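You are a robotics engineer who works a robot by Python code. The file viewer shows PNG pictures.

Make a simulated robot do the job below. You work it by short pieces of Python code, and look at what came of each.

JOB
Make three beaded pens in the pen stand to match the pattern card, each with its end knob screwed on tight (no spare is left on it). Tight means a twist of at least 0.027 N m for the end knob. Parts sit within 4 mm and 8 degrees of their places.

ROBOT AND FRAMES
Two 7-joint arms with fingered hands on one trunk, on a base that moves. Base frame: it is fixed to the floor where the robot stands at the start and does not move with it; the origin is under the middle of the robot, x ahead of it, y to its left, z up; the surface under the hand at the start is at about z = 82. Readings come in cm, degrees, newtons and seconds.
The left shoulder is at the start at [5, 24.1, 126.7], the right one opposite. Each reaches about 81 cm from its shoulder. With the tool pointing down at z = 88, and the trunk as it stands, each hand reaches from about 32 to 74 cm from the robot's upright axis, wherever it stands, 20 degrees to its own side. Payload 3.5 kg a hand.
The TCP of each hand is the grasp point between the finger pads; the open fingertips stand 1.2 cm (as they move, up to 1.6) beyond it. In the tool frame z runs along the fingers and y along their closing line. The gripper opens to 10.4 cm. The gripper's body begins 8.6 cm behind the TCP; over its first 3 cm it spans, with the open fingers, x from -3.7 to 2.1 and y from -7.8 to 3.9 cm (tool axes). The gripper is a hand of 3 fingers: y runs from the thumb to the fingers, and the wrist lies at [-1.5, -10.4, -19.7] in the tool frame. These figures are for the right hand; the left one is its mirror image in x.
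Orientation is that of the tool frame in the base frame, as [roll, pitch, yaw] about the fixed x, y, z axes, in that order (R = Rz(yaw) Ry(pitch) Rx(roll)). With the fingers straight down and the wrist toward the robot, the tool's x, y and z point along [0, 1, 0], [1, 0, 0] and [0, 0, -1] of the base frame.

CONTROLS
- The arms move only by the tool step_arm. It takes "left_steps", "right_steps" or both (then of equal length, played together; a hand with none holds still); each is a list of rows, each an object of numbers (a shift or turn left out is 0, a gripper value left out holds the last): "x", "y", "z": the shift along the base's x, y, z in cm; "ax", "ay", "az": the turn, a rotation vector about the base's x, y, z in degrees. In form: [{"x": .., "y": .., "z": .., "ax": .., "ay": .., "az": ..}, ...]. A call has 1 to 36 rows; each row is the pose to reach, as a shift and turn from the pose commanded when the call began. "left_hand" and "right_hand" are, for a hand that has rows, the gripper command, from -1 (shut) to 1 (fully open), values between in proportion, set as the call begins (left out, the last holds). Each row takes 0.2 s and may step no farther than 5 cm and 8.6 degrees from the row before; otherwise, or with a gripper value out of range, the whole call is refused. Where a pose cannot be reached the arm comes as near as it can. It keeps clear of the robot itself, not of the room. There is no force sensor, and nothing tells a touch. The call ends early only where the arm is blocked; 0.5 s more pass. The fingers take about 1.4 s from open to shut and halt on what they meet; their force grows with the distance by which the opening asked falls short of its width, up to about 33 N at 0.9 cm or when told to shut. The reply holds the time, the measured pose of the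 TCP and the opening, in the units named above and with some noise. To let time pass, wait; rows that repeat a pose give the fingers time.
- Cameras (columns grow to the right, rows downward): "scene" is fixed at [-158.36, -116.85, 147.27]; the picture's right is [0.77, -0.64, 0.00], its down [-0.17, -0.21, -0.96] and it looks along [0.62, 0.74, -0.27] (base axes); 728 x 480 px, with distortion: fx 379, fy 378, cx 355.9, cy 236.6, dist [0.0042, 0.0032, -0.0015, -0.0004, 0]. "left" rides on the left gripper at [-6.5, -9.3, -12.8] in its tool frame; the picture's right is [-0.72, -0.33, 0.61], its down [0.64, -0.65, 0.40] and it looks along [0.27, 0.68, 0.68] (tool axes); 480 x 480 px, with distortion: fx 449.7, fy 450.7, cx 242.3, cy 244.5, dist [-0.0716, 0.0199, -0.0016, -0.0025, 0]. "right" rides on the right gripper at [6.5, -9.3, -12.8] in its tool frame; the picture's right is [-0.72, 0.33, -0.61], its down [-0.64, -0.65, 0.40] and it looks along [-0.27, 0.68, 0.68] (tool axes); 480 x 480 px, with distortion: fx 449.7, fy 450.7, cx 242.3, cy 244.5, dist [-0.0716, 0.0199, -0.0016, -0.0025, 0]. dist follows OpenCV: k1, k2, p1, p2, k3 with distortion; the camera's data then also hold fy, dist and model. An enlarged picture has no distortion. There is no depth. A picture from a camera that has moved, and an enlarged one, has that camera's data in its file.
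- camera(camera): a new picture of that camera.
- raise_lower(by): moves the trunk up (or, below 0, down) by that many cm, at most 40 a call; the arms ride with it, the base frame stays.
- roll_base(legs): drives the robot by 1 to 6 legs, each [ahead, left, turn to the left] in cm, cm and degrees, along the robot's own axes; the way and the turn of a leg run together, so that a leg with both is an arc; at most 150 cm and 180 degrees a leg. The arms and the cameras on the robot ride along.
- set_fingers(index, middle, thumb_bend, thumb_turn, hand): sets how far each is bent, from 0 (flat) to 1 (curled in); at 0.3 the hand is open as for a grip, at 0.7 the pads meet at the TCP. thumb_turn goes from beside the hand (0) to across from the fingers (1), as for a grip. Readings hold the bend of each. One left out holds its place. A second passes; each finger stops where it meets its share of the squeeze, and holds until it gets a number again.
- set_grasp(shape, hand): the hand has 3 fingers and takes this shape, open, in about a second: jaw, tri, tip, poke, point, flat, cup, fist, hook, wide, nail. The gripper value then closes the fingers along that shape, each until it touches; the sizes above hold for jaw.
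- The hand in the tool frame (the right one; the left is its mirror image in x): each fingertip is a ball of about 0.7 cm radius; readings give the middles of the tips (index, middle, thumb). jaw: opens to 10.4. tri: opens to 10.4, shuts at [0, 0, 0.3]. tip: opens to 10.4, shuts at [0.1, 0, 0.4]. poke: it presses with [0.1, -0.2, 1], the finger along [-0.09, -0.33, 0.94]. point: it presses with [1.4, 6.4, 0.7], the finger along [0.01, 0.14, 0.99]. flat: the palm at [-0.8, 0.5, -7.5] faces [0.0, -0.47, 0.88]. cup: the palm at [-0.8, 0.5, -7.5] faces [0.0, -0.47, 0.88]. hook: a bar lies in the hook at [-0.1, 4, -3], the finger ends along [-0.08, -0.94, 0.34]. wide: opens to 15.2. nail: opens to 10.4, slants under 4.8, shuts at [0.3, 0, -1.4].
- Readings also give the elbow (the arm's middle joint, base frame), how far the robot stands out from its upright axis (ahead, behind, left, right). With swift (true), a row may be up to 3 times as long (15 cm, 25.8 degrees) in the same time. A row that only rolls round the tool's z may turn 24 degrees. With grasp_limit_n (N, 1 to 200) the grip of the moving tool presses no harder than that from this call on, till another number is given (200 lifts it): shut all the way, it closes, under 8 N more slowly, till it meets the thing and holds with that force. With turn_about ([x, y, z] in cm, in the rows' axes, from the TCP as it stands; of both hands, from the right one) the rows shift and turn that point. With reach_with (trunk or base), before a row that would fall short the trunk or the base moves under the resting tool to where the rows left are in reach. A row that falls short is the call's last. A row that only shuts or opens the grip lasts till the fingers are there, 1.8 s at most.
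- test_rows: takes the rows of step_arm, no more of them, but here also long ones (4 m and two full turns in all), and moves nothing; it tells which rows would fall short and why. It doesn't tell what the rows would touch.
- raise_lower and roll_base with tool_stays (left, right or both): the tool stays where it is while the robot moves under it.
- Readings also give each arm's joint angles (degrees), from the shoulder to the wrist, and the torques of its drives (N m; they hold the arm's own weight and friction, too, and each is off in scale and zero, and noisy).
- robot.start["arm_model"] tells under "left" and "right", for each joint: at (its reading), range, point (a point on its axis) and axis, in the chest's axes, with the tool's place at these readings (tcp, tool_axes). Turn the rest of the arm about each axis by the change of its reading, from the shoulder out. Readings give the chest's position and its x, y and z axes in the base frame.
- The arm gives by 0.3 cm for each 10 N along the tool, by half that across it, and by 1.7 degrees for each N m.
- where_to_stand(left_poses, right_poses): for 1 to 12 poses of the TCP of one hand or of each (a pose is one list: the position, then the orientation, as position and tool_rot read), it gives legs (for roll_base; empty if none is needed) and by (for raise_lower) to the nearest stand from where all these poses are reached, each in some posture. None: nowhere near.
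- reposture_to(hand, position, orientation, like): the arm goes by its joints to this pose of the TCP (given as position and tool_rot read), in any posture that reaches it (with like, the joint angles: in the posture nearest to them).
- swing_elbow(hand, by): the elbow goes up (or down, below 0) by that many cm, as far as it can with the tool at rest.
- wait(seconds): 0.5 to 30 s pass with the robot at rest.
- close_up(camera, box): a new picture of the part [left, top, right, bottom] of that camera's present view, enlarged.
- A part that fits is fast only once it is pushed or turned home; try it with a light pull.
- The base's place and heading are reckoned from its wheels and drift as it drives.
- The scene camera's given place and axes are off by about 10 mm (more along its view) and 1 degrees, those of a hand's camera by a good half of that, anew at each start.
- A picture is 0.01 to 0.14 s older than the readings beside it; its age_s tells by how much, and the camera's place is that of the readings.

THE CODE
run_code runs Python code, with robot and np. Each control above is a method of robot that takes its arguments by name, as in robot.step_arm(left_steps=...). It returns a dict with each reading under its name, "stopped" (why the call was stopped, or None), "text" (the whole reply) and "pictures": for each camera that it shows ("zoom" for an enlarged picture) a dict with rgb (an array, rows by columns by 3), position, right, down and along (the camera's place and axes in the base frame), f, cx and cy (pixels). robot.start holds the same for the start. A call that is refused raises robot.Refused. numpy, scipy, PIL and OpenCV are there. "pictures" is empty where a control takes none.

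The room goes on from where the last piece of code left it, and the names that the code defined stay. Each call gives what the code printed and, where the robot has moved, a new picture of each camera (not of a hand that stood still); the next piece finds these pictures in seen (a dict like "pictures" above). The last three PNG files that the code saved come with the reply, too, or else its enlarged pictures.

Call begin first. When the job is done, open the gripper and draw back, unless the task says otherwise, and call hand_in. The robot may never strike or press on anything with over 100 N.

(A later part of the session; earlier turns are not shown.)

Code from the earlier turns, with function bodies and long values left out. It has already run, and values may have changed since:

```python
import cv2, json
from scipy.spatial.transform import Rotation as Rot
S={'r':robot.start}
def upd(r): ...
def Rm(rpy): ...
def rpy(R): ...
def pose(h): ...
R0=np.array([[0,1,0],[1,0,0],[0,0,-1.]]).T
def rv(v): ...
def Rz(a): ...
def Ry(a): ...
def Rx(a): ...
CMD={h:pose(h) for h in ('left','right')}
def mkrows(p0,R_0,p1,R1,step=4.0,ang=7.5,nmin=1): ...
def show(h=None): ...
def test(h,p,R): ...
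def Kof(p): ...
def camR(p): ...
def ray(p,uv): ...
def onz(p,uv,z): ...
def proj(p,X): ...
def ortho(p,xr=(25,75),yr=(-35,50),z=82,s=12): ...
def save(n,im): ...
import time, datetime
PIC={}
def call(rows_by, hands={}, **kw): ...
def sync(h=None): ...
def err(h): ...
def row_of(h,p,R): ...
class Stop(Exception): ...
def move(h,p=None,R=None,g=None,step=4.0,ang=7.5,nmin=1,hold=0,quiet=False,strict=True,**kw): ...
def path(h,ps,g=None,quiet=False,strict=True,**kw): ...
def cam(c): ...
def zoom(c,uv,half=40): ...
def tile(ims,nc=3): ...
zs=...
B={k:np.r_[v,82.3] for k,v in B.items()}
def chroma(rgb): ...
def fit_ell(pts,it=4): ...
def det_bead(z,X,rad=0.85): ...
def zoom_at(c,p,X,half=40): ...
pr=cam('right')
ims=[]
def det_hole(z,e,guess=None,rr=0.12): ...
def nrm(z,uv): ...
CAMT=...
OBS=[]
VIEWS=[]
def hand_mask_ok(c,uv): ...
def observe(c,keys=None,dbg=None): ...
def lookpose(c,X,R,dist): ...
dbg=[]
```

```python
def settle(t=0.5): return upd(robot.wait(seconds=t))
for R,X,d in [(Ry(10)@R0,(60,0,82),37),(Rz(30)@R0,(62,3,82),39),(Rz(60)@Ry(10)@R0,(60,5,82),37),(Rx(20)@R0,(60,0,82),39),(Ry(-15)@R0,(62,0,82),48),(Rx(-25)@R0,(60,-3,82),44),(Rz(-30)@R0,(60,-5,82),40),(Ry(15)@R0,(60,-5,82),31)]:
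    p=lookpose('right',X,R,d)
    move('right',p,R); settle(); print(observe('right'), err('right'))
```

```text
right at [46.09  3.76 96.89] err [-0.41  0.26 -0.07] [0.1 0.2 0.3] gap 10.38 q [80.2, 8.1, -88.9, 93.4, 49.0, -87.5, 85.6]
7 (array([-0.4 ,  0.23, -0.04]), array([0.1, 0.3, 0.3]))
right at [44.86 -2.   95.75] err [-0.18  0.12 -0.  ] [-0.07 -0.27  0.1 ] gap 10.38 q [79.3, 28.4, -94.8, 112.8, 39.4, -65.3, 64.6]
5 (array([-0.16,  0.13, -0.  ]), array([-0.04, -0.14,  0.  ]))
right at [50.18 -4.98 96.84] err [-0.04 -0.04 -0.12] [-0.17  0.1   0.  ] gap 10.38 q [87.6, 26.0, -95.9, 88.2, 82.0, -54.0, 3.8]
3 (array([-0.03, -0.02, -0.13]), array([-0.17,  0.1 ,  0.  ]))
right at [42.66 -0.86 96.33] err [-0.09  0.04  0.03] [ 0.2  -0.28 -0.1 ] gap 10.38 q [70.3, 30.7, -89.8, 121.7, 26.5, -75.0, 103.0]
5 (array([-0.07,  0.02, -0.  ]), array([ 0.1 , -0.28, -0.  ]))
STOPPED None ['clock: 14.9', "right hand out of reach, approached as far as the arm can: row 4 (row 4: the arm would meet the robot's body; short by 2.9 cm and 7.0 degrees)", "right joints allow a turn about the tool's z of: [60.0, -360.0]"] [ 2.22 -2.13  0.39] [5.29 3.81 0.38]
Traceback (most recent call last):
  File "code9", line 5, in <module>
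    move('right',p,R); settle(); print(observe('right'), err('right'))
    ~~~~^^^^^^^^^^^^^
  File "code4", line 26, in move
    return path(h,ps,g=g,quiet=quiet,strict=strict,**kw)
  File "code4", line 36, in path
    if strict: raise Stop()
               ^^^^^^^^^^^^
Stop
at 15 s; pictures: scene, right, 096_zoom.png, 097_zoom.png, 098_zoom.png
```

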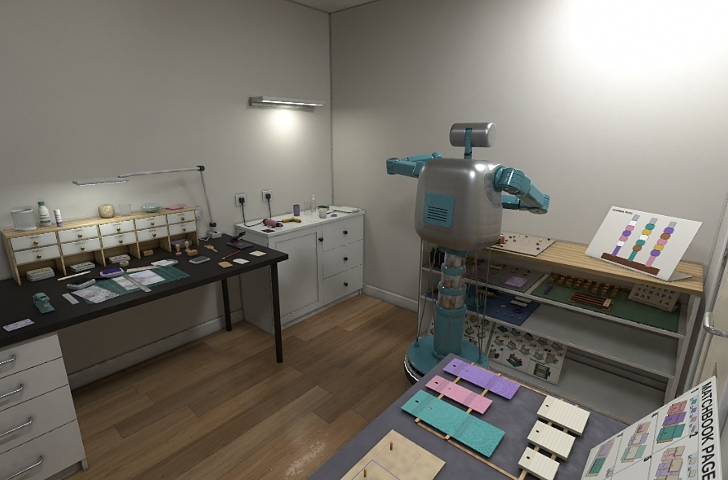

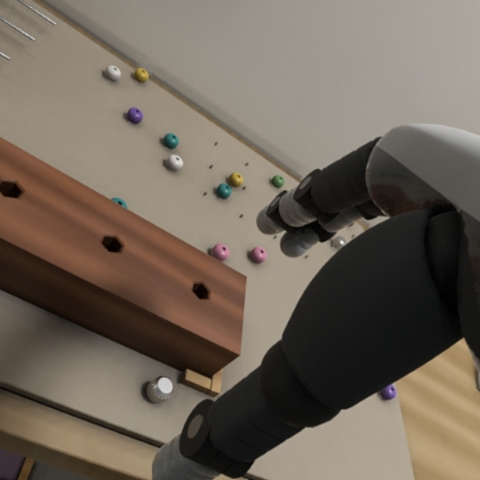

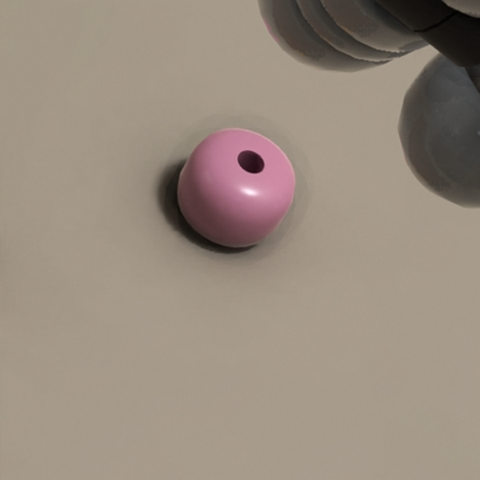

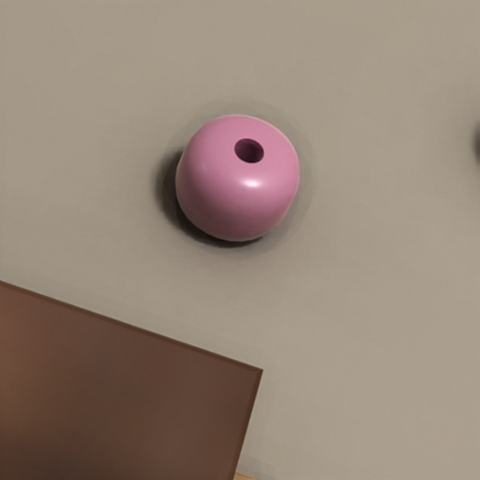

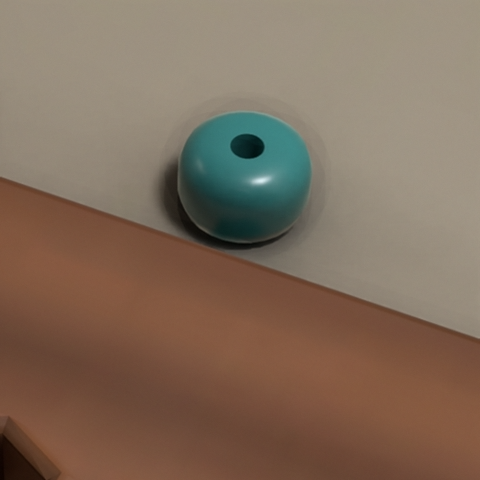

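```python
settle(); print(observe('right'))
for R,X,d in [(Rx(-25)@R0,(66,-3,82),42),(Rz(-30)@R0,(64,-5,82),40),(Ry(15)@R0,(62,-5,82),31),(Ry(20)@Rz(20)@R0,(66,3,82),35)]:
    p=lookpose('right',X,R,d); print(p)
    move('right',p,R,strict=False); settle(); print(observe('right'), err('right'))
move('right',[45,-25,108],R0)
for R,X,d in [(Ry(10)@R0,(62,14,82),37),(Rz(-30)@R0,(63,10,82),39),(Rz(-60)@Ry(10)@R0,(60,6,82),37),(Rx(-20)@R0,(63,12,82),39),(Rx(25)@R0,(66,12,82),42),(Rz(30)@R0,(64,16,82),40),(Ry(15)@R0,(64,18,82),31),(Ry(20)@Rz(-20)@R0,(66,10,82),35)]:
    p=lookpose('left',X,R,d); print(p,test('left',p,R).split('\n')[0])
save('a.png',np.zeros((8,8,3),'u1'))
```

```text
3
[46.71  8.07 94.26]
right at [46.35  8.41 94.32] err [-0.36  0.34  0.06] [0.1  0.36 0.23] gap 10.38 q [76.1, -18.2, -96.6, 65.2, 34.8, -100.6, 75.7]
0 (array([-0.29,  0.25,  0.05]), array([0.2 , 0.18, 0.22]))
[50.63  7.7  96.43]
right at [50.46  8.14 96.47] err [-0.17  0.44  0.04] [-0.11  0.41  0.4 ] gap 10.38 q [76.1, -12.4, -86.9, 66.0, 35.3, -99.8, 104.8]
6 (array([-0.14,  0.42,  0.07]), array([-0.25,  0.37,  0.4 ]))
[52.75 -3.12 93.08]
right at [52.5  -2.85 93.35] err [-0.25  0.27  0.27] [-0.   0.2  0.6] gap 10.38 q [74.8, 13.6, -83.0, 79.1, 50.6, -79.0, 66.3]
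5 (array([-0.27,  0.31,  0.27]), array([-0. ,  0.1,  0.3]))
[55.99  0.81 97.38]
right at [55.92  1.28 97.69] err [-0.07  0.47  0.31] [-0.02  0.01  0.42] gap 10.38 q [79.3, 4.7, -76.3, 58.0, 66.3, -73.1, 33.4]
6 (array([-0.09,  0.45,  0.26]), array([ 0.1 , -0.05,  0.31]))
right at [ 44.89 -24.82 107.92] err [-0.11  0.18 -0.08] [-0.1 -0.1  0.5] gap 10.38 q [79.5, 64.3, -70.3, 130.5, 55.4, -82.3, 64.3]
[48.5  10.5  96.96] every row is in reach
[46.04 15.12 95.75] every row is in reach
[50.22 15.94 96.96] every row is in reach
[45.75 12.9  96.3 ] every row is in reach
[46.71  0.93 94.26] every row is in reach
[50.63  3.3  96.43] every row is in reach
[54.75 16.12 93.08] every row is in reach
[55.99 12.19 97.38] every row is in reach
at 25 s; pictures: scene, right, a.png
```

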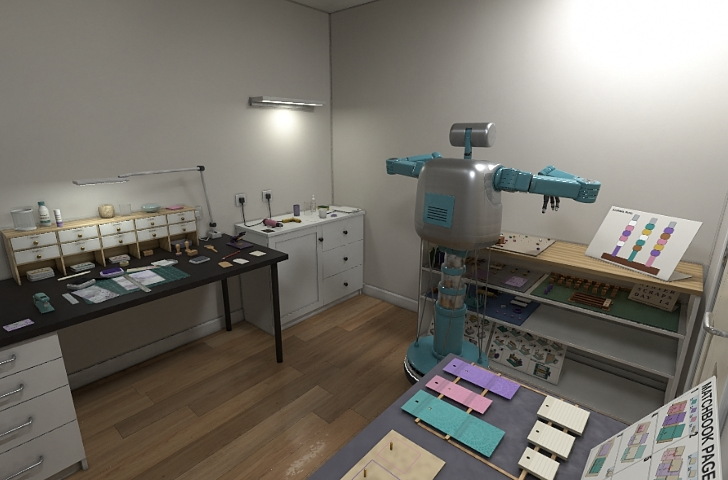

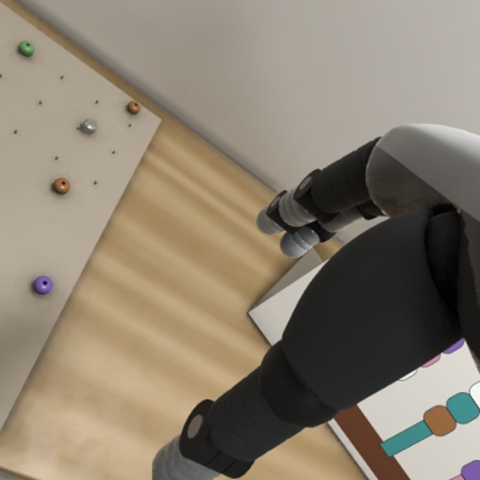

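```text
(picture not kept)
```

```python
settle(); observe('right')
for R,X,d in [(Ry(10)@R0,(62,14,82),37),(Rz(-30)@R0,(63,10,82),39),(Rz(-60)@Ry(10)@R0,(60,6,82),37),(Rx(-20)@R0,(63,12,82),40),(Rx(20)@R0,(66,14,82),44),(Rz(30)@R0,(64,16,82),40),(Ry(15)@R0,(64,18,82),32),(Ry(20)@Rz(-20)@R0,(66,10,82),35)]:
    p=lookpose('left',X,R,d)
    move('left',p,R,strict=False); settle(); print(observe('left'), err('left'))
from scipy.optimize import least_squares
def bundle(feat='h',verbose=True):
    obs=[o for o in OBS if o[feat] is not None]
    ks=[k for k in B if len({o['v'] for o in obs if o['k']==k})>=2]
    obs=[o for o in obs if o['k'] in ks]
    def res(x):
        out=[]
        for o in obs:
            V=VIEWS[o['v']]; c=x[:6] if V['c']=='right' else x[6:12]
            Rg=V['R'][0]; R=Rg@rv(c[3:]); p=V['pos'][0]+Rg@c[:3]
            i=ks.index(o['k']); Xc=(x[12+3*i:15+3*i]-p)@R
            out+=list((Xc[:2]/Xc[2]-o[feat])*Xc[2]*10)
        return np.array(out)
    x0=np.r_[np.zeros(12),np.concatenate([B[k] for k in ks])]
    s=least_squares(res,x0,loss='soft_l1',f_scale=0.5)
    r=res(s.x).reshape(-1,2)
    if verbose:
        print('right',s.x[:6],'left',s.x[6:12],'rms mm',np.sqrt((r**2).mean()))
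        for i,k in enumerate(ks): print(k,s.x[12+3*i:15+3*i])
        for v in range(len(VIEWS)):
            m=[j for j,o in enumerate(obs) if o['v']==v]
            if m: print(v,VIEWS[v]['c'],len(m),r[m].mean(0),r[m].std(0))
    return s.x,ks
xh,ks=bundle('h'); xc,ksc=bundle('c')
save('a.png',np.zeros((8,8,3),'u1'))
```

```text
left at [48.32 10.73 96.68] err [-0.18  0.23 -0.28] [ 0.2 -0.3  0.4] gap 10.37 q [65.6, 30.6, -70.7, 106.5, 41.4, -90.1, 67.6]
6 (array([-0.18,  0.23, -0.26]), array([ 0.1, -0.3,  0.2]))
left at [45.91 15.18 95.83] err [-0.13  0.06  0.08] [-0.32 -0.16  0.  ] gap 10.37 q [59.8, 50.5, -70.7, 118.7, 44.7, -62.2, 39.0]
3 (array([-0.12,  0.07,  0.08]), array([-0.22,  0.01,  0.1 ]))
left at [50.25 15.95 97.  ] err [0.03 0.01 0.04] [-0.15  0.26 -0.  ] gap 10.37 q [72.5, 41.4, -74.1, 93.1, 79.2, -65.2, -11.9]
2 (array([-0.01,  0.01,  0.02]), array([-0.15,  0.26,  0.1 ]))
left at [45.09 12.94 96.99] err [ 0.02  0.06 -0.05] [-0.2 -0.   0.2] gap 10.37 q [52.8, 50.8, -65.9, 125.0, 34.1, -65.9, 79.1]
5 (array([ 0.02,  0.06, -0.05]), array([-0.2, -0. ,  0.2]))
left at [45.33  2.94 96.16] err [-0.02 -0.12 -0.12] [ 0.1  -0.09  0.07] gap 10.37 q [68.5, 8.0, -84.6, 100.5, 24.5, -110.6, 73.6]
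3 (array([-0.01, -0.12, -0.14]), array([ 0.  , -0.09,  0.07]))
left at [50.63  3.34 96.47] err [0.   0.04 0.04] [-0.22 -0.01  0.2 ] gap 10.37 q [63.7, 7.7, -72.4, 90.9, 21.2, -108.3, 95.3]
7 (array([-0.02,  0.06,  0.03]), array([-0.09, -0.05,  0.1 ]))
left at [54.11 15.93 93.76] err [-0.16  0.08 -0.15] [-0.1 -0.1  0.1] gap 10.37 q [64.4, 30.3, -65.4, 87.3, 46.7, -81.7, 50.4]
4 (array([-0.18,  0.06, -0.18]), array([ 0. , -0.1,  0.2]))
left at [55.9  12.2  97.32] err [-0.09  0.01 -0.06] [-0.04  0.14  0.17] gap 10.37 q [70.3, 23.6, -62.1, 73.2, 62.2, -79.9, 24.2]
7 (array([-0.08,  0.01, -0.09]), array([0.05, 0.11, 0.17]))
right [ 0.11  0.45 -0.73 -0.01 -0.72  0.11] left [-0.05 -0.37  0.51 -0.36  0.14  0.67] rms mm 0.3868599692917254
y1 [71.93 19.3  84.11]
p1 [64.21 16.34 84.05]
t1 [64.59 12.1  84.13]
y2 [66.53  4.35 84.16]
t2 [63.21  4.9  84.17]
k1 [57.86 -0.86 84.17]
k2 [54.67  2.66 84.19]
t3 [51.38 11.78 84.23]
g [72.78 -0.47 84.15]
b1 [ 77.56 -12.35  83.99]
k3 [41.47 -2.4  84.41]
0 right 9 [-0.08 -0.04] [0.19 0.07]
1 left 8 [ 0.06 -0.05] [0.11 0.22]
2 right 7 [0.35 0.32] [0.11 0.11]
3 right 5 [-0.12 -0.12] [0.12 0.12]
4 right 3 [ 0.03 -0.48] [0.29 0.15]
5 right 5 [-0.67  0.04] [0.04 0.29]
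6 right 3 [1.1  0.62] [0.2  0.18]
8 right 6 [ 0.18 -0.24] [0.19 0.06]
9 right 4 [-0.11  0.2 ] [0.2 0.1]
10 right 6 [-0.04 -0.04] [0.05 0.21]
11 right 2 [-0.2  -0.16] [0.09 0.29]
12 left 6 [0.28 0.5 ] [0.07 0.11]
13 left 3 [0.52 0.08] [0.15 0.05]
14 left 2 [0.08 0.56] [0.09 0.04]
15 left 5 [-0.83 -0.21] [0.09 0.32]
16 left 3 [-0.21  0.01] [0.16 0.33]
17 left 7 [ 0.39 -0.13] [0.23 0.14]
18 left 4 [-0.15  0.48] [0.27 0.12]
19 left 7 [-0.35 -0.57] [0.16 0.2 ]
right [ 0.1   0.46 -0.72  0.01 -0.71  0.1 ] left [-0.04 -0.35  0.55 -0.36  0.13  0.65] rms mm 0.3899584568731091
y1 [71.95 19.33 83.48]
p1 [64.22 16.35 83.44]
t1 [64.61 12.11 83.53]
y2 [66.55  4.37 83.53]
t2 [63.22  4.9  83.58]
k1 [57.87 -0.86 83.55]
k2 [54.69  2.66 83.58]
t3 [51.39 11.78 83.72]
g [72.79 -0.46 83.54]
b1 [ 77.58 -12.34  83.37]
k3 [41.45 -2.4  83.88]
0 right 9 [-0.1  -0.04] [0.18 0.08]
1 left 8 [ 0.06 -0.03] [0.13 0.21]
2 right 7 [0.39 0.28] [0.13 0.15]
3 right 5 [-0.08 -0.12] [0.11 0.1 ]
4 right 3 [ 0.06 -0.45] [0.27 0.08]
5 right 5 [-0.61  0.06] [0.05 0.26]
6 right 3 [1.08 0.63] [0.23 0.16]
8 right 6 [ 0.2  -0.29] [0.19 0.07]
9 right 5 [-0.13  0.19] [0.16 0.09]
10 right 6 [-0.08 -0.03] [0.1  0.18]
11 right 2 [-0.21 -0.15] [0.09 0.3 ]
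12 left 6 [0.28 0.48] [0.11 0.1 ]
13 left 3 [0.51 0.06] [0.15 0.08]
14 left 2 [0.17 0.6 ] [0.2  0.07]
15 left 5 [-0.89 -0.21] [0.08 0.26]
16 left 3 [-0.17 -0.04] [0.18 0.32]
17 left 7 [ 0.45 -0.12] [0.29 0.17]
18 left 4 [-0.17  0.51] [0.28 0.08]
19 left 7 [-0.39 -0.53] [0.12 0.18]
at 43 s; pictures: scene, left, a.png
```

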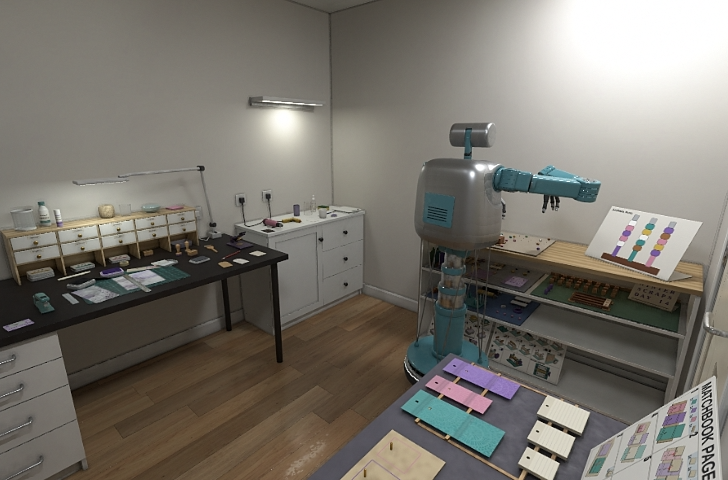

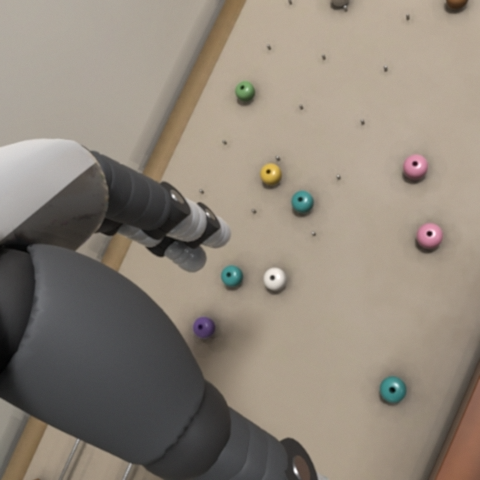

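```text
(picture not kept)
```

```python
ps=[];Rs=[]
for i in range(10):
    settle(); p=cam('left'); ps.append(p['position']); Rs.append(camR(p))
    z=zoom_at('left',p,B['t2']+[-1,0.4,1.2]); d=det_bead(z,B['t2']+[-1,0.4,1.2])
    print(np.array(p['position']),Rot.from_matrix(Rs[-1]@Rs[0].T).as_rotvec(degrees=True)*10,nrm(z,d[0][0])*300,pose('left')[0],S['r']['left_tool_rot'],S['r']['robot x, y, heading'])
def bundle2(plane=True,foc=True,verbose=True):
    obs=[(o,f) for o in OBS for f in 'hc' if o[f] is not None]
    ks=[k for k in B if len({o['v'] for o,f in obs if o['k']==k})>=2]
    obs=[(o,f) for o,f in obs if o['k'] in ks]
    nv=len(VIEWS); n0=16; n1=n0+3*len(ks)
    def res(x):
        out=[]; cams=[]
        for v,V in enumerate(VIEWS):
            c=x[:6] if V['c']=='right' else x[6:12]; e=x[n1+6*v:n1+6*v+6]
            Rg=V['R'][0]; cams.append((V['pos'][0]+Rg@c[:3]+e[:3], rv(e[3:])@Rg@rv(c[3:]), 1+(x[12] if V['c']=='right' else x[13])*0.01))
            out+=list(e[:3]/0.02)+list(e[3:]/0.05)
        for o,f in obs:
            p,R,s=cams[o['v']]; i=ks.index(o['k'])
            Xc=(x[n0+3*i:n0+3+3*i]+([0,0,x[14]] if f=='h' else 0)-p)@R
            out+=list((s*Xc[:2]/Xc[2]-o[f])*Xc[2]/0.015)
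        out+=list((x[n0+2:n1:3]-x[15])/(0.005 if plane else 10)); out+=list(x[12:14]/(3 if foc else 0.001))
        return np.array(out)
    x0=np.r_[xc[:12],0,0,0.6,83.55,np.concatenate([B[k]+[-1,0.4,1.2] for k in ks]),np.zeros(6*nv)]
    s=least_squares(res,x0,loss='soft_l1',f_scale=2,x_scale='jac',max_nfev=30)
    print(plane,foc,'cost',round(s.cost,1),len(s.fun),s.x[:6],s.x[6:12],s.x[12:16],'view noise',s.x[n1:].reshape(-1,6).std(0)*10)
    return s.x,ks
t=time.time()
F={}
for a,b in [(False,False),(True,False),(True,True),(False,True)]: F[a,b]=bundle2(a,b)
print(time.time()-t)
save('a.png',np.zeros((8,8,3),'u1'))
```

```text
[ 50.03   9.28 113.13] [0. 0. 0.] [ 40.13 -28.86] [55.91 12.21 97.28] [-161.0, 6.7, 71.3] [-0.13, 0.16, -0.1]
[ 50.03   9.28 113.13] [-0.03 -0.05  0.04] [ 40.17 -28.82] [55.91 12.21 97.28] [-161.1, 6.7, 71.4] [-0.13, 0.16, -0.1]
[ 50.03   9.28 113.13] [-0.05 -0.05 -0.04] [ 40.14 -28.78] [55.91 12.2  97.28] [-161.0, 6.8, 71.4] [-0.13, 0.16, -0.1]
[ 50.03   9.28 113.13] [-0.05 -0.05 -0.04] [ 40.13 -28.78] [55.91 12.2  97.28] [-161.0, 6.8, 71.4] [-0.13, 0.16, -0.1]
[ 50.03   9.28 113.13] [-0.05 -0.05 -0.04] [ 40.14 -28.76] [55.91 12.2  97.28] [-161.0, 6.8, 71.4] [-0.13, 0.16, -0.1]
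[ 50.03   9.28 113.13] [-0.06 -0.05 -0.02] [ 40.14 -28.78] [55.91 12.2  97.28] [-161.0, 6.8, 71.4] [-0.13, 0.16, -0.1]
[ 50.03   9.28 113.13] [-0.05 -0.05 -0.04] [ 40.14 -28.78] [55.91 12.2  97.28] [-161.0, 6.8, 71.4] [-0.13, 0.16, -0.1]
[ 50.03   9.28 113.13] [-0.05 -0.05 -0.04] [ 40.13 -28.77] [55.91 12.2  97.28] [-161.0, 6.8, 71.4] [-0.13, 0.16, -0.1]
[ 50.03   9.28 113.13] [-0.05 -0.06 -0.02] [ 40.15 -28.78] [55.91 12.2  97.28] [-161.0, 6.8, 71.4] [-0.13, 0.16, -0.1]
[ 50.03   9.28 113.13] [-0.05 -0.05 -0.04] [ 40.13 -28.78] [55.91 12.2  97.28] [-161.0, 6.8, 71.4] [-0.13, 0.16, -0.1]
False False cost 88.8 515 [-0.06  0.42 -0.86 -0.1  -0.45  0.06] [ 0.04 -0.4   0.42 -0.47  0.01  0.69] [-0.    0.    0.56 83.53] view noise [0.17 0.14 0.09 0.45 0.42 0.41]
True False cost 95.1 515 [-0.07  0.43 -0.89 -0.05 -0.43  0.09] [ 0.05 -0.39  0.4  -0.44 -0.06  0.69] [ 0.    0.    0.56 83.55] view noise [0.19 0.16 0.11 0.43 0.44 0.43]
True True cost 91.7 515 [-0.07  0.43 -0.88 -0.04 -0.43  0.1 ] [ 0.06 -0.36  0.27 -0.38 -0.04  0.7 ] [ 0.13  0.56  0.56 83.55] view noise [0.17 0.15 0.09 0.47 0.39 0.43]
False True cost 84.2 515 [-0.07  0.39 -0.77 -0.14 -0.44  0.08] [ 0.04 -0.38  0.28 -0.41  0.03  0.72] [-0.23  0.52  0.56 83.54] view noise [0.15 0.14 0.08 0.46 0.4  0.39]
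88.9325647354126
at 48 s; pictures: scene, a.png
```

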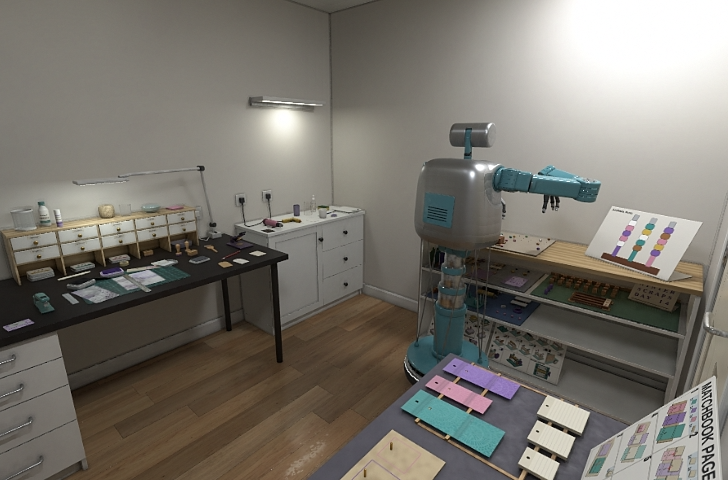

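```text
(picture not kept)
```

```python
xx,ks=F[True,False]
CAL={'right':xx[:6].copy(),'left':xx[6:12].copy()}
ZB=83.55; ZM=82.97
for i,k in enumerate(ks): B[k]=xx[16+3*i:19+3*i].copy()
def fix(p,c):
    if c=='scene' or p.get('fixed'): return p
    q=dict(p); Rg=camR(p); R=Rg@rv(CAL[c][3:])
    q['position']=np.array(p['position'])+Rg@CAL[c][:3]
    q['right'],q['down'],q['along']=R.T; q['fixed']=True; q['cam']=c
    return q
def cam(c):
    r=robot.camera(camera=c); PIC[c]=fix(r['pictures'][c],c); return PIC[c]
_zoom=zoom
def zoom(c,uv,half=40): return fix(_zoom(c,uv,half),c)
def zat(c,X,half=40): return zoom(c,proj(cam(c),X)[0],half)
def tri(rays):
    A=np.zeros((3,3)); b=np.zeros(3)
    for o,d in rays:
        M=np.eye(3)-np.outer(d,d); A+=M; b+=M@o
    X=np.linalg.solve(A,b)
    return X,[float(np.round(np.linalg.norm(np.cross(X-o,d)),3)) for o,d in rays]
def grid(im,st=40):
    im=im.copy()
    for u in range(0,im.shape[1],st):
        cv2.line(im,(u,0),(u,6),(255,255,0),1); cv2.putText(im,str(u),(u+1,16),0,0.33,(255,255,0),1)
    for v in range(st,im.shape[0],st):
        cv2.line(im,(0,v),(6,v),(255,255,0),1); cv2.putText(im,str(v),(7,v+4),0,0.33,(255,255,0),1)
    return im
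R=Ry(25)@R0
p=lookpose('left',(46,13,87),R,30); print(p,test('left',p,R).split('\n')[0])
move('left',p,R); settle()
pa=cam('left')
HZ1=[zat('left',X) for X in [(43,17,87),(44.3,10,87),(45.6,3.5,87)]]
save('a.png',tile([grid(z['rgb']) for z in HZ1]))
save('b.png',ortho(pa,xr=(32,58),yr=(-5,28),z=87,s=25))
```

```text
[39.14 11.39 98.61] every row is in reach
left at [38.96 11.35 98.73] err [-0.18 -0.04  0.12] [ 0.  -0.3  0.1] gap 10.37 q [65.2, 33.7, -67.2, 117.5, 58.1, -102.1, 73.4]
at 50 s; pictures: scene, left, a.png, b.png
```

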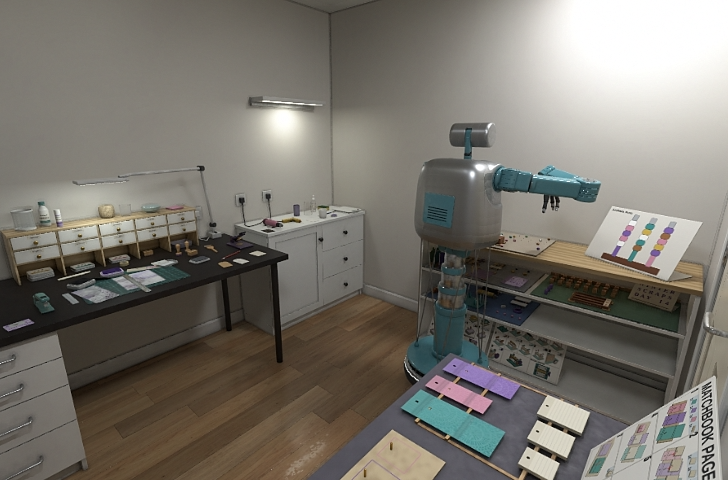

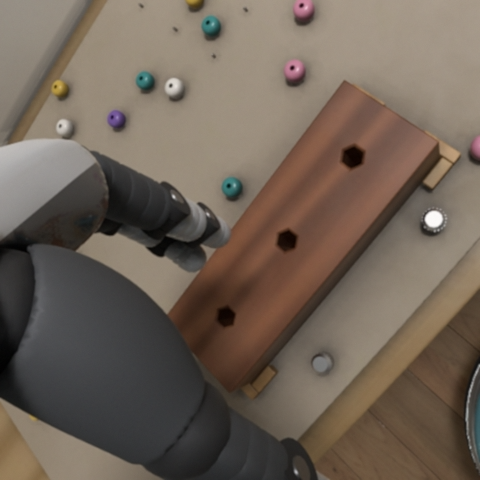

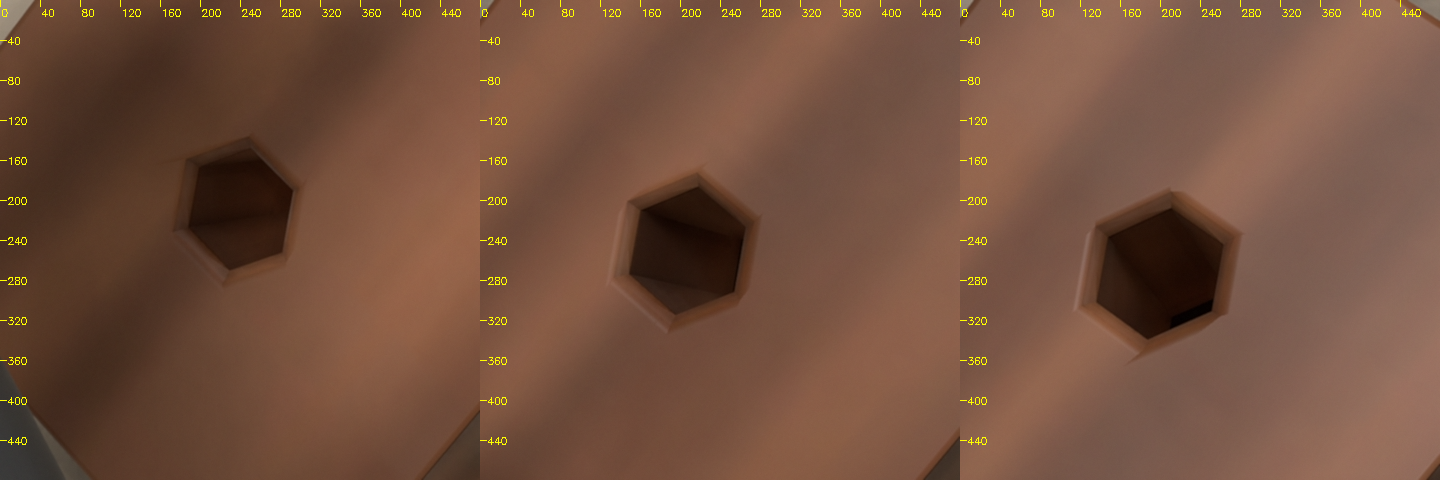

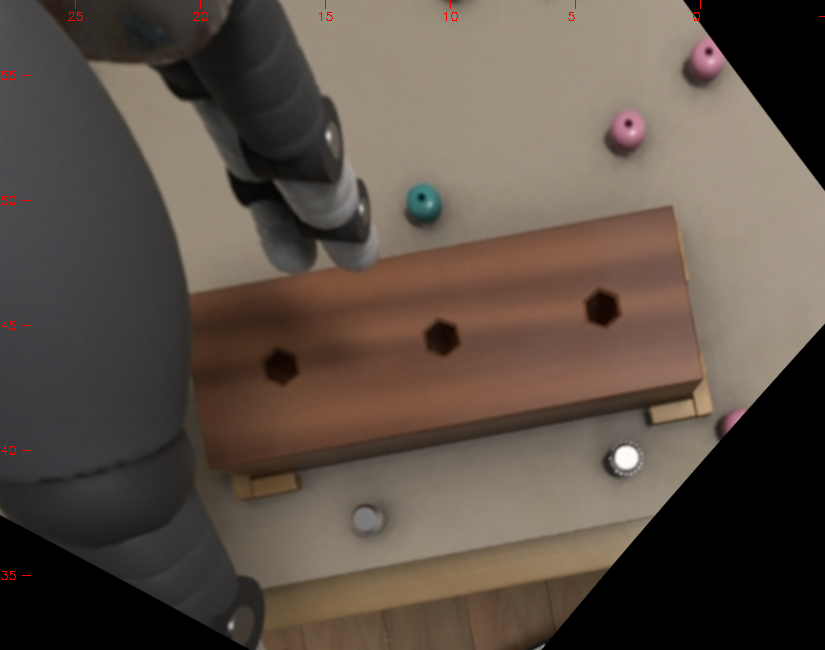

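```python
R=Rz(-55)@Ry(0)@R0
p=lookpose('left',(47,13,87),R,32); print(p,test('left',p,R).split('\n')[0])
move('left',p,R); settle()
pb=cam('left')
HZ2=[zat('left',X) for X in [(43.3,16.8,87),(44.5,10.3,87),(45.7,3.9,87)]]
save('a.png',tile([grid(z['rgb']) for z in HZ2]))
```

```text
[38.08 21.99 95.99] every row is in reach
left at [38.09 22.07 96.09] err [0.01 0.08 0.1 ] [-0.25 -0.17  0.2 ] gap 10.37 q [51.2, 71.9, -64.6, 126.8, 71.5, -47.3, -2.5]
at 53 s; pictures: scene, left, a.png
```

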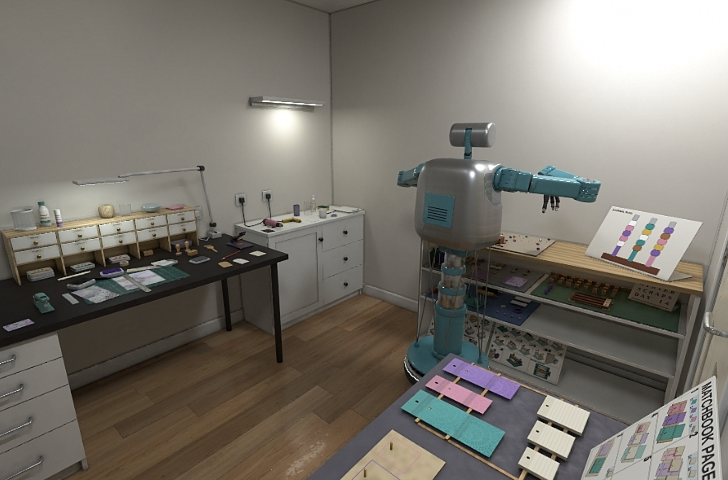

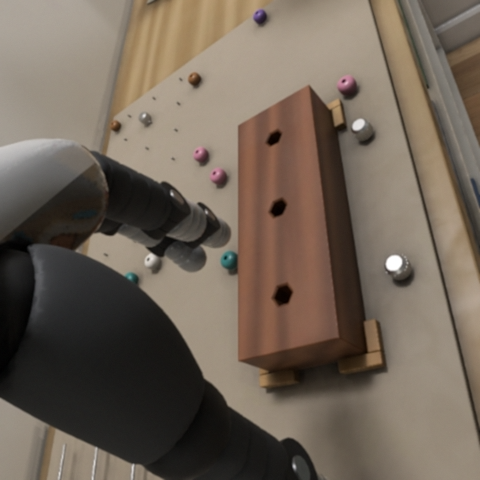

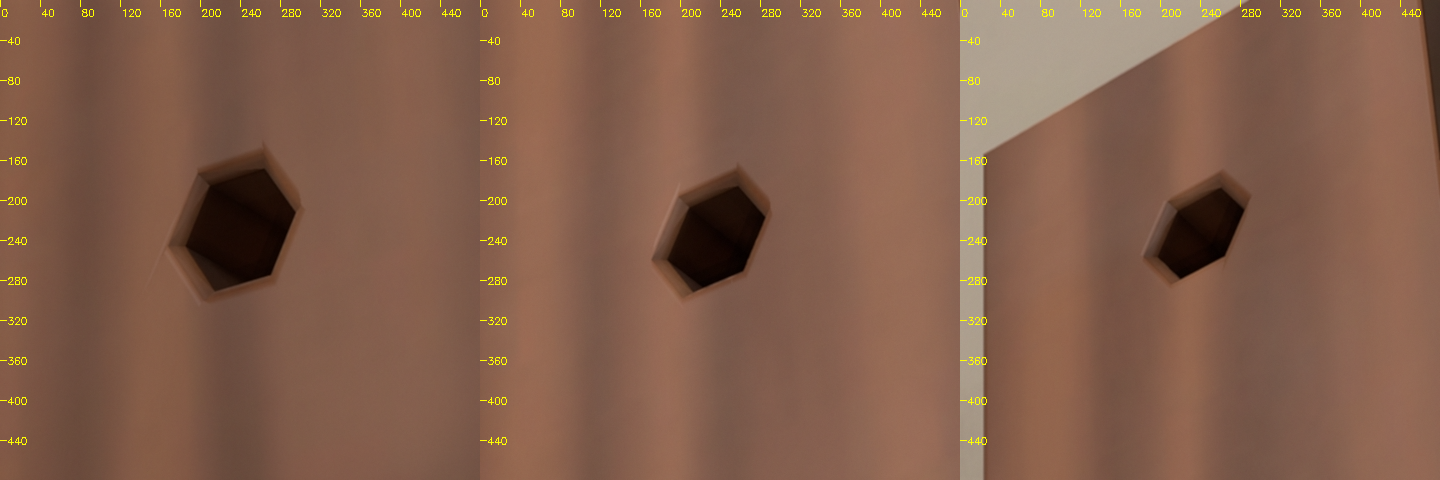

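```python
V1=[[(249,148),(293,189),(282,252),(229,270),(188,227),(198,166)],[(218,186),(265,224),(254,292),(195,315),(148,273),(160,208)],[(211,207),(265,244),(252,310),(188,338),(137,301),(149,236)]]
V2=[[(264,168),(296,210),(271,274),(216,291),(186,246),(210,186)],[(258,185),(286,216),(264,271),(214,291),(187,260),(209,208)],[(261,187),(285,208),(265,256),(220,279),(197,256),(218,211)]]
HOLE=[]
for i in range(3):
    def hexv(x): 
        a=np.radians(x[4]+60*np.arange(6)); return np.c_[x[0]+x[3]*np.cos(a),x[1]+x[3]*np.sin(a),np.full(6,x[2])]
    def res(x):
        out=[]
        for z,V in ((HZ1[i],V1[i]),(HZ2[i],V2[i])):
            P=proj(z,hexv(x))
            for v in V: out+=list(P[np.argmin(np.linalg.norm(P-v,axis=1))]-v)
        return np.array(out)
    c,_=tri([ray(HZ1[i],np.mean(V1[i],0)),ray(HZ2[i],np.mean(V2[i],0))])
    s=least_squares(res,np.r_[c,0.7,10]); print(s.x,np.abs(s.fun).max()); HOLE.append(s.x[:3])
print(tri([ray(pa,(346,80)),ray(pb,(238,125))]),tri([ray(pa,(439,140)),ray(pb,(309,86))]))
R=Ry(20)@R0
p=lookpose('left',(60,31,84),R,36); print(p,test('left',p,R).split('\n')[0])
move('left',CMD['left'][0]+[3,5,4]); move('left',p+[0,3,0],R); settle()
pc=cam('left')
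save('b.png',ortho(pc,xr=(48,72),yr=(20,46),z=84.3,s=30))
```

```text
[43.24 16.72 87.11  0.69 11.04] 1.959930417611048
[44.42 10.33 87.13  0.69 10.68] 1.6988061645400023
[45.58  3.95 87.16  0.69 10.36] 1.5376401320679633
(array([49.59,  1.12, 87.28]), [0.053, 0.053]) (array([42.91, -0.19, 87.06]), [0.015, 0.015])
[ 49.71  27.77 100.2 ] every row is in reach
left at [ 41.02  26.89 100.03] err [-0.06 -0.1   0.04] [-0.22 -0.03  0.3 ] gap 10.37 q [55.8, 75.7, -60.2, 119.2, 88.7, -51.3, -17.3]
left at [ 49.53  30.87 100.29] err [-0.18  0.1   0.09] [-0.3  0.  -0. ] gap 10.37 q [69.8, 55.2, -64.0, 97.2, 66.5, -83.1, 38.1]
at 56 s; pictures: scene, left, b.png
```

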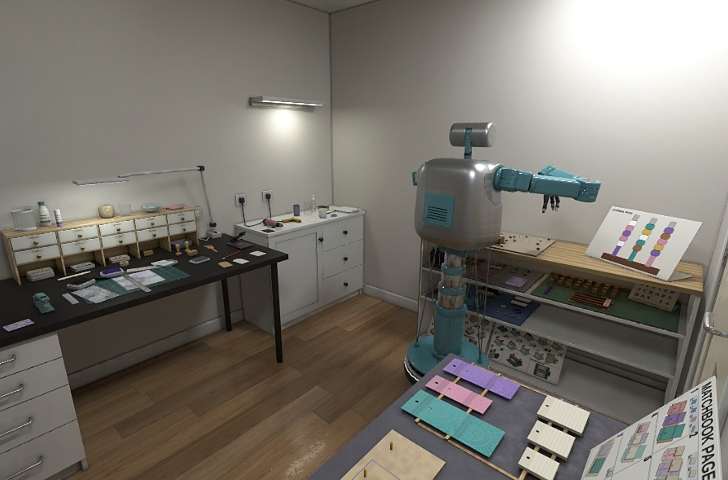

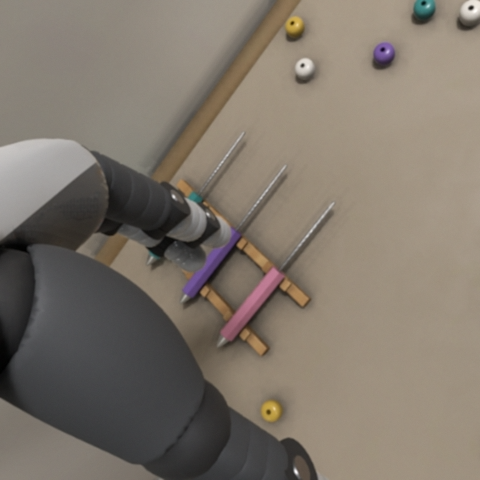

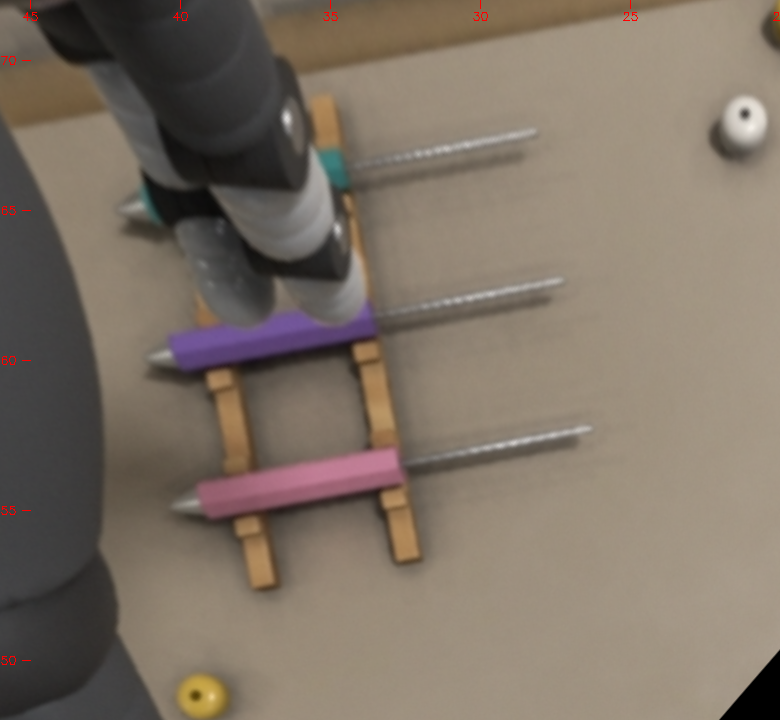

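```python
PG={'pink':((55.1,40.3),(56.5,32.6),(57.7,26.3)),'purple':((60.0,41.1),(61.4,33.5),(62.6,27.2)),'teal':((65.0,42.1),(66.4,34.4),(67.6,28.1))}
move('left',CMD['left'][0]+[-2,5,-1]); settle()
PZ1={k:[zat('left',np.r_[v,84.3]) for v in PG[k]] for k in PG}
save('a.png',tile([grid(z['rgb']) for k in PG for z in PZ1[k]]))
R=Rz(-60)@Ry(-5)@R0
p=lookpose('left',(57,34,84),R,32); print(p,test('left',p,R).split('\n')[0])
```

```text
left at [47.59 35.85 99.2 ] err [-0.12  0.08 -0.  ] [-0.3 -0.2 -0.1] gap 10.37 q [65.9, 63.5, -62.4, 98.9, 69.0, -78.5, 32.5]
[48.53 44.37 91.86] every row is in reach
at 58 s; pictures: scene, left, a.png
```

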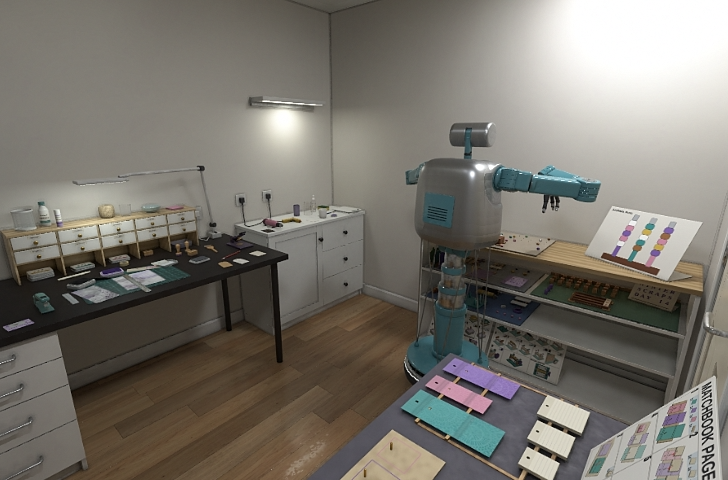

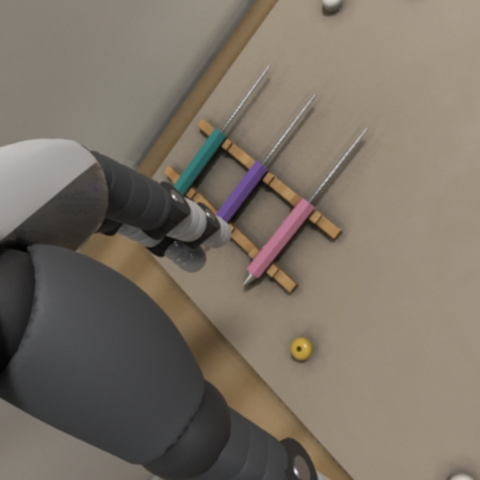

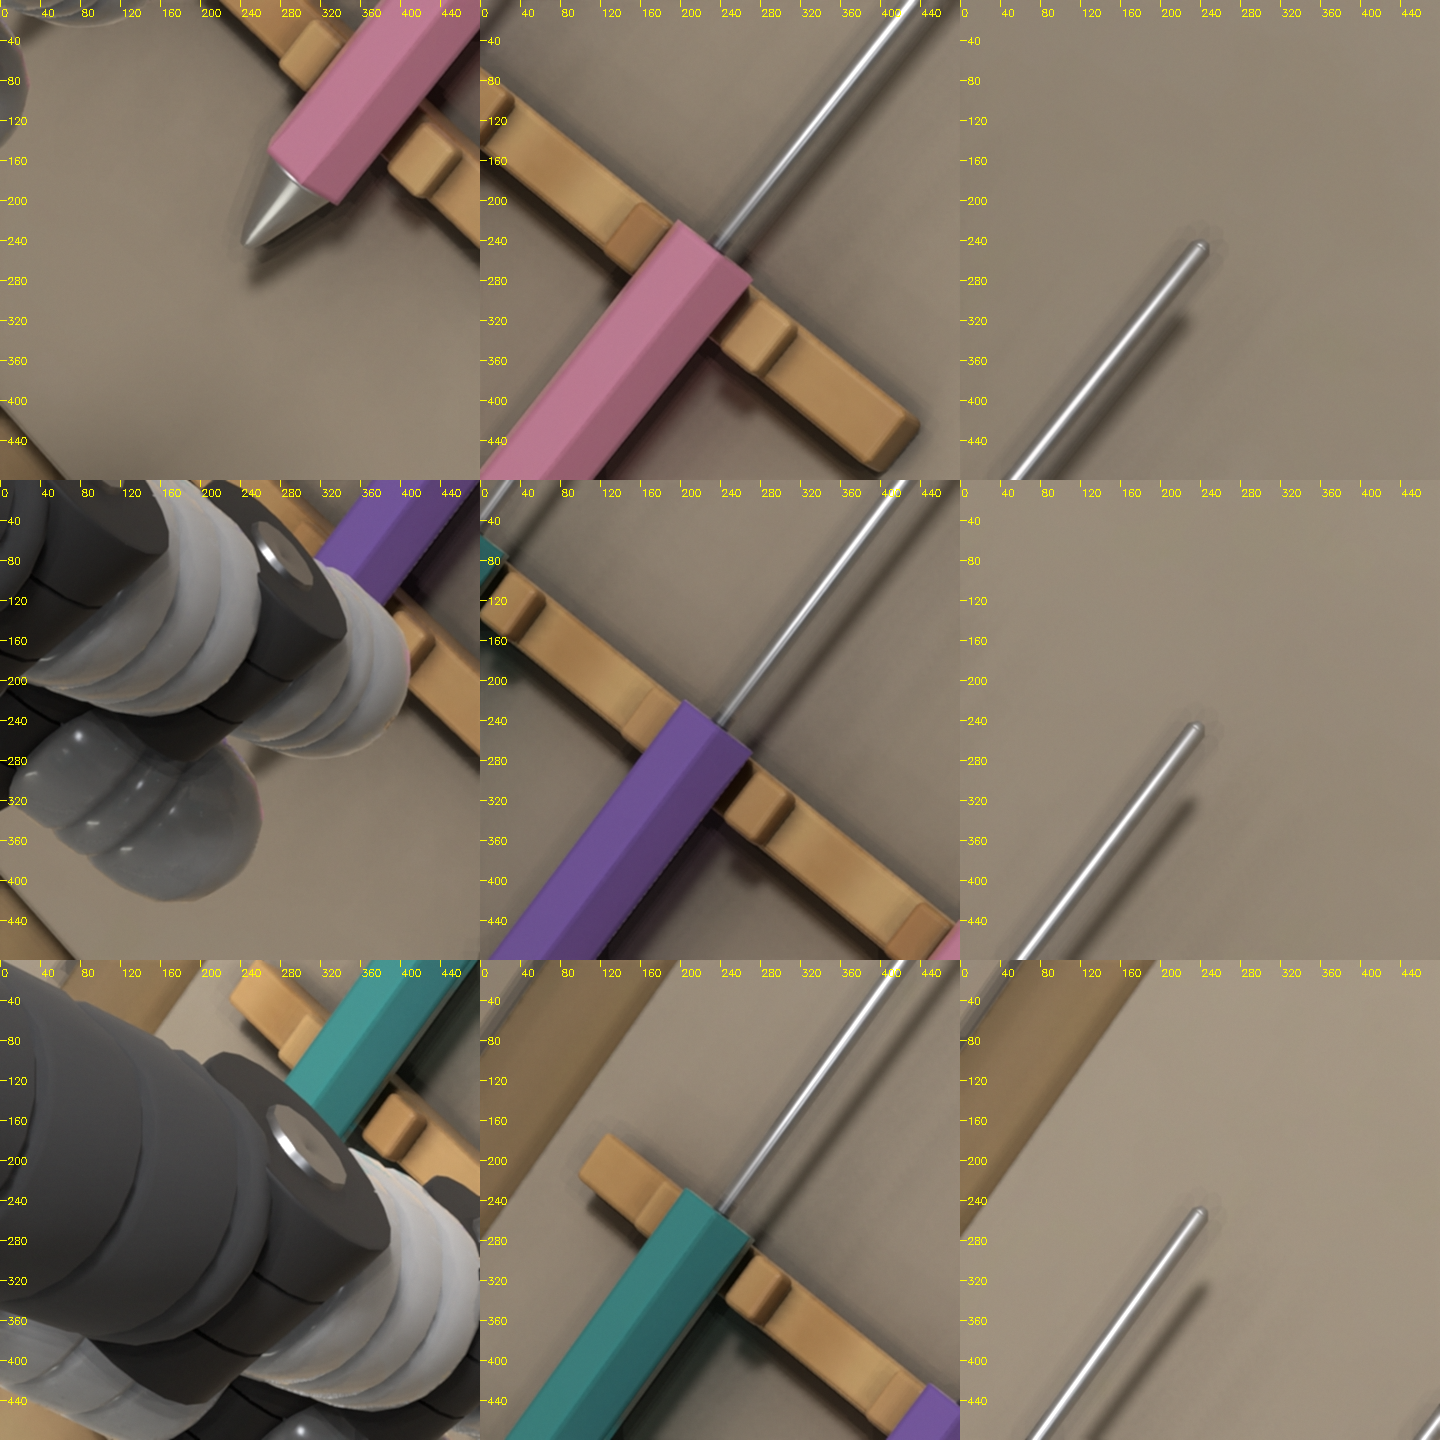

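```python
R=Rz(-35)@Ry(-5)@R0
p=lookpose('left',(59,31,84),R,36)+[0,0,0]; print(p,test('left',p,R).split('\n')[0])
move('left',p,R); settle()
PZ2={k:[zat('left',np.r_[v,84.3]) for v in PG[k]] for k in PG}
save('a.png',tile([grid(z['rgb']) for k in PG for z in PZ2[k]]))
```

```text
[43.9  37.63 94.34] every row is in reach
left at [43.97 37.56 94.36] err [ 0.07 -0.07  0.02] [0.  0.  0.2] gap 10.37 q [45.8, 83.4, -63.4, 106.4, 93.5, -29.7, -21.5]
at 60 s; pictures: scene, left, a.png
```

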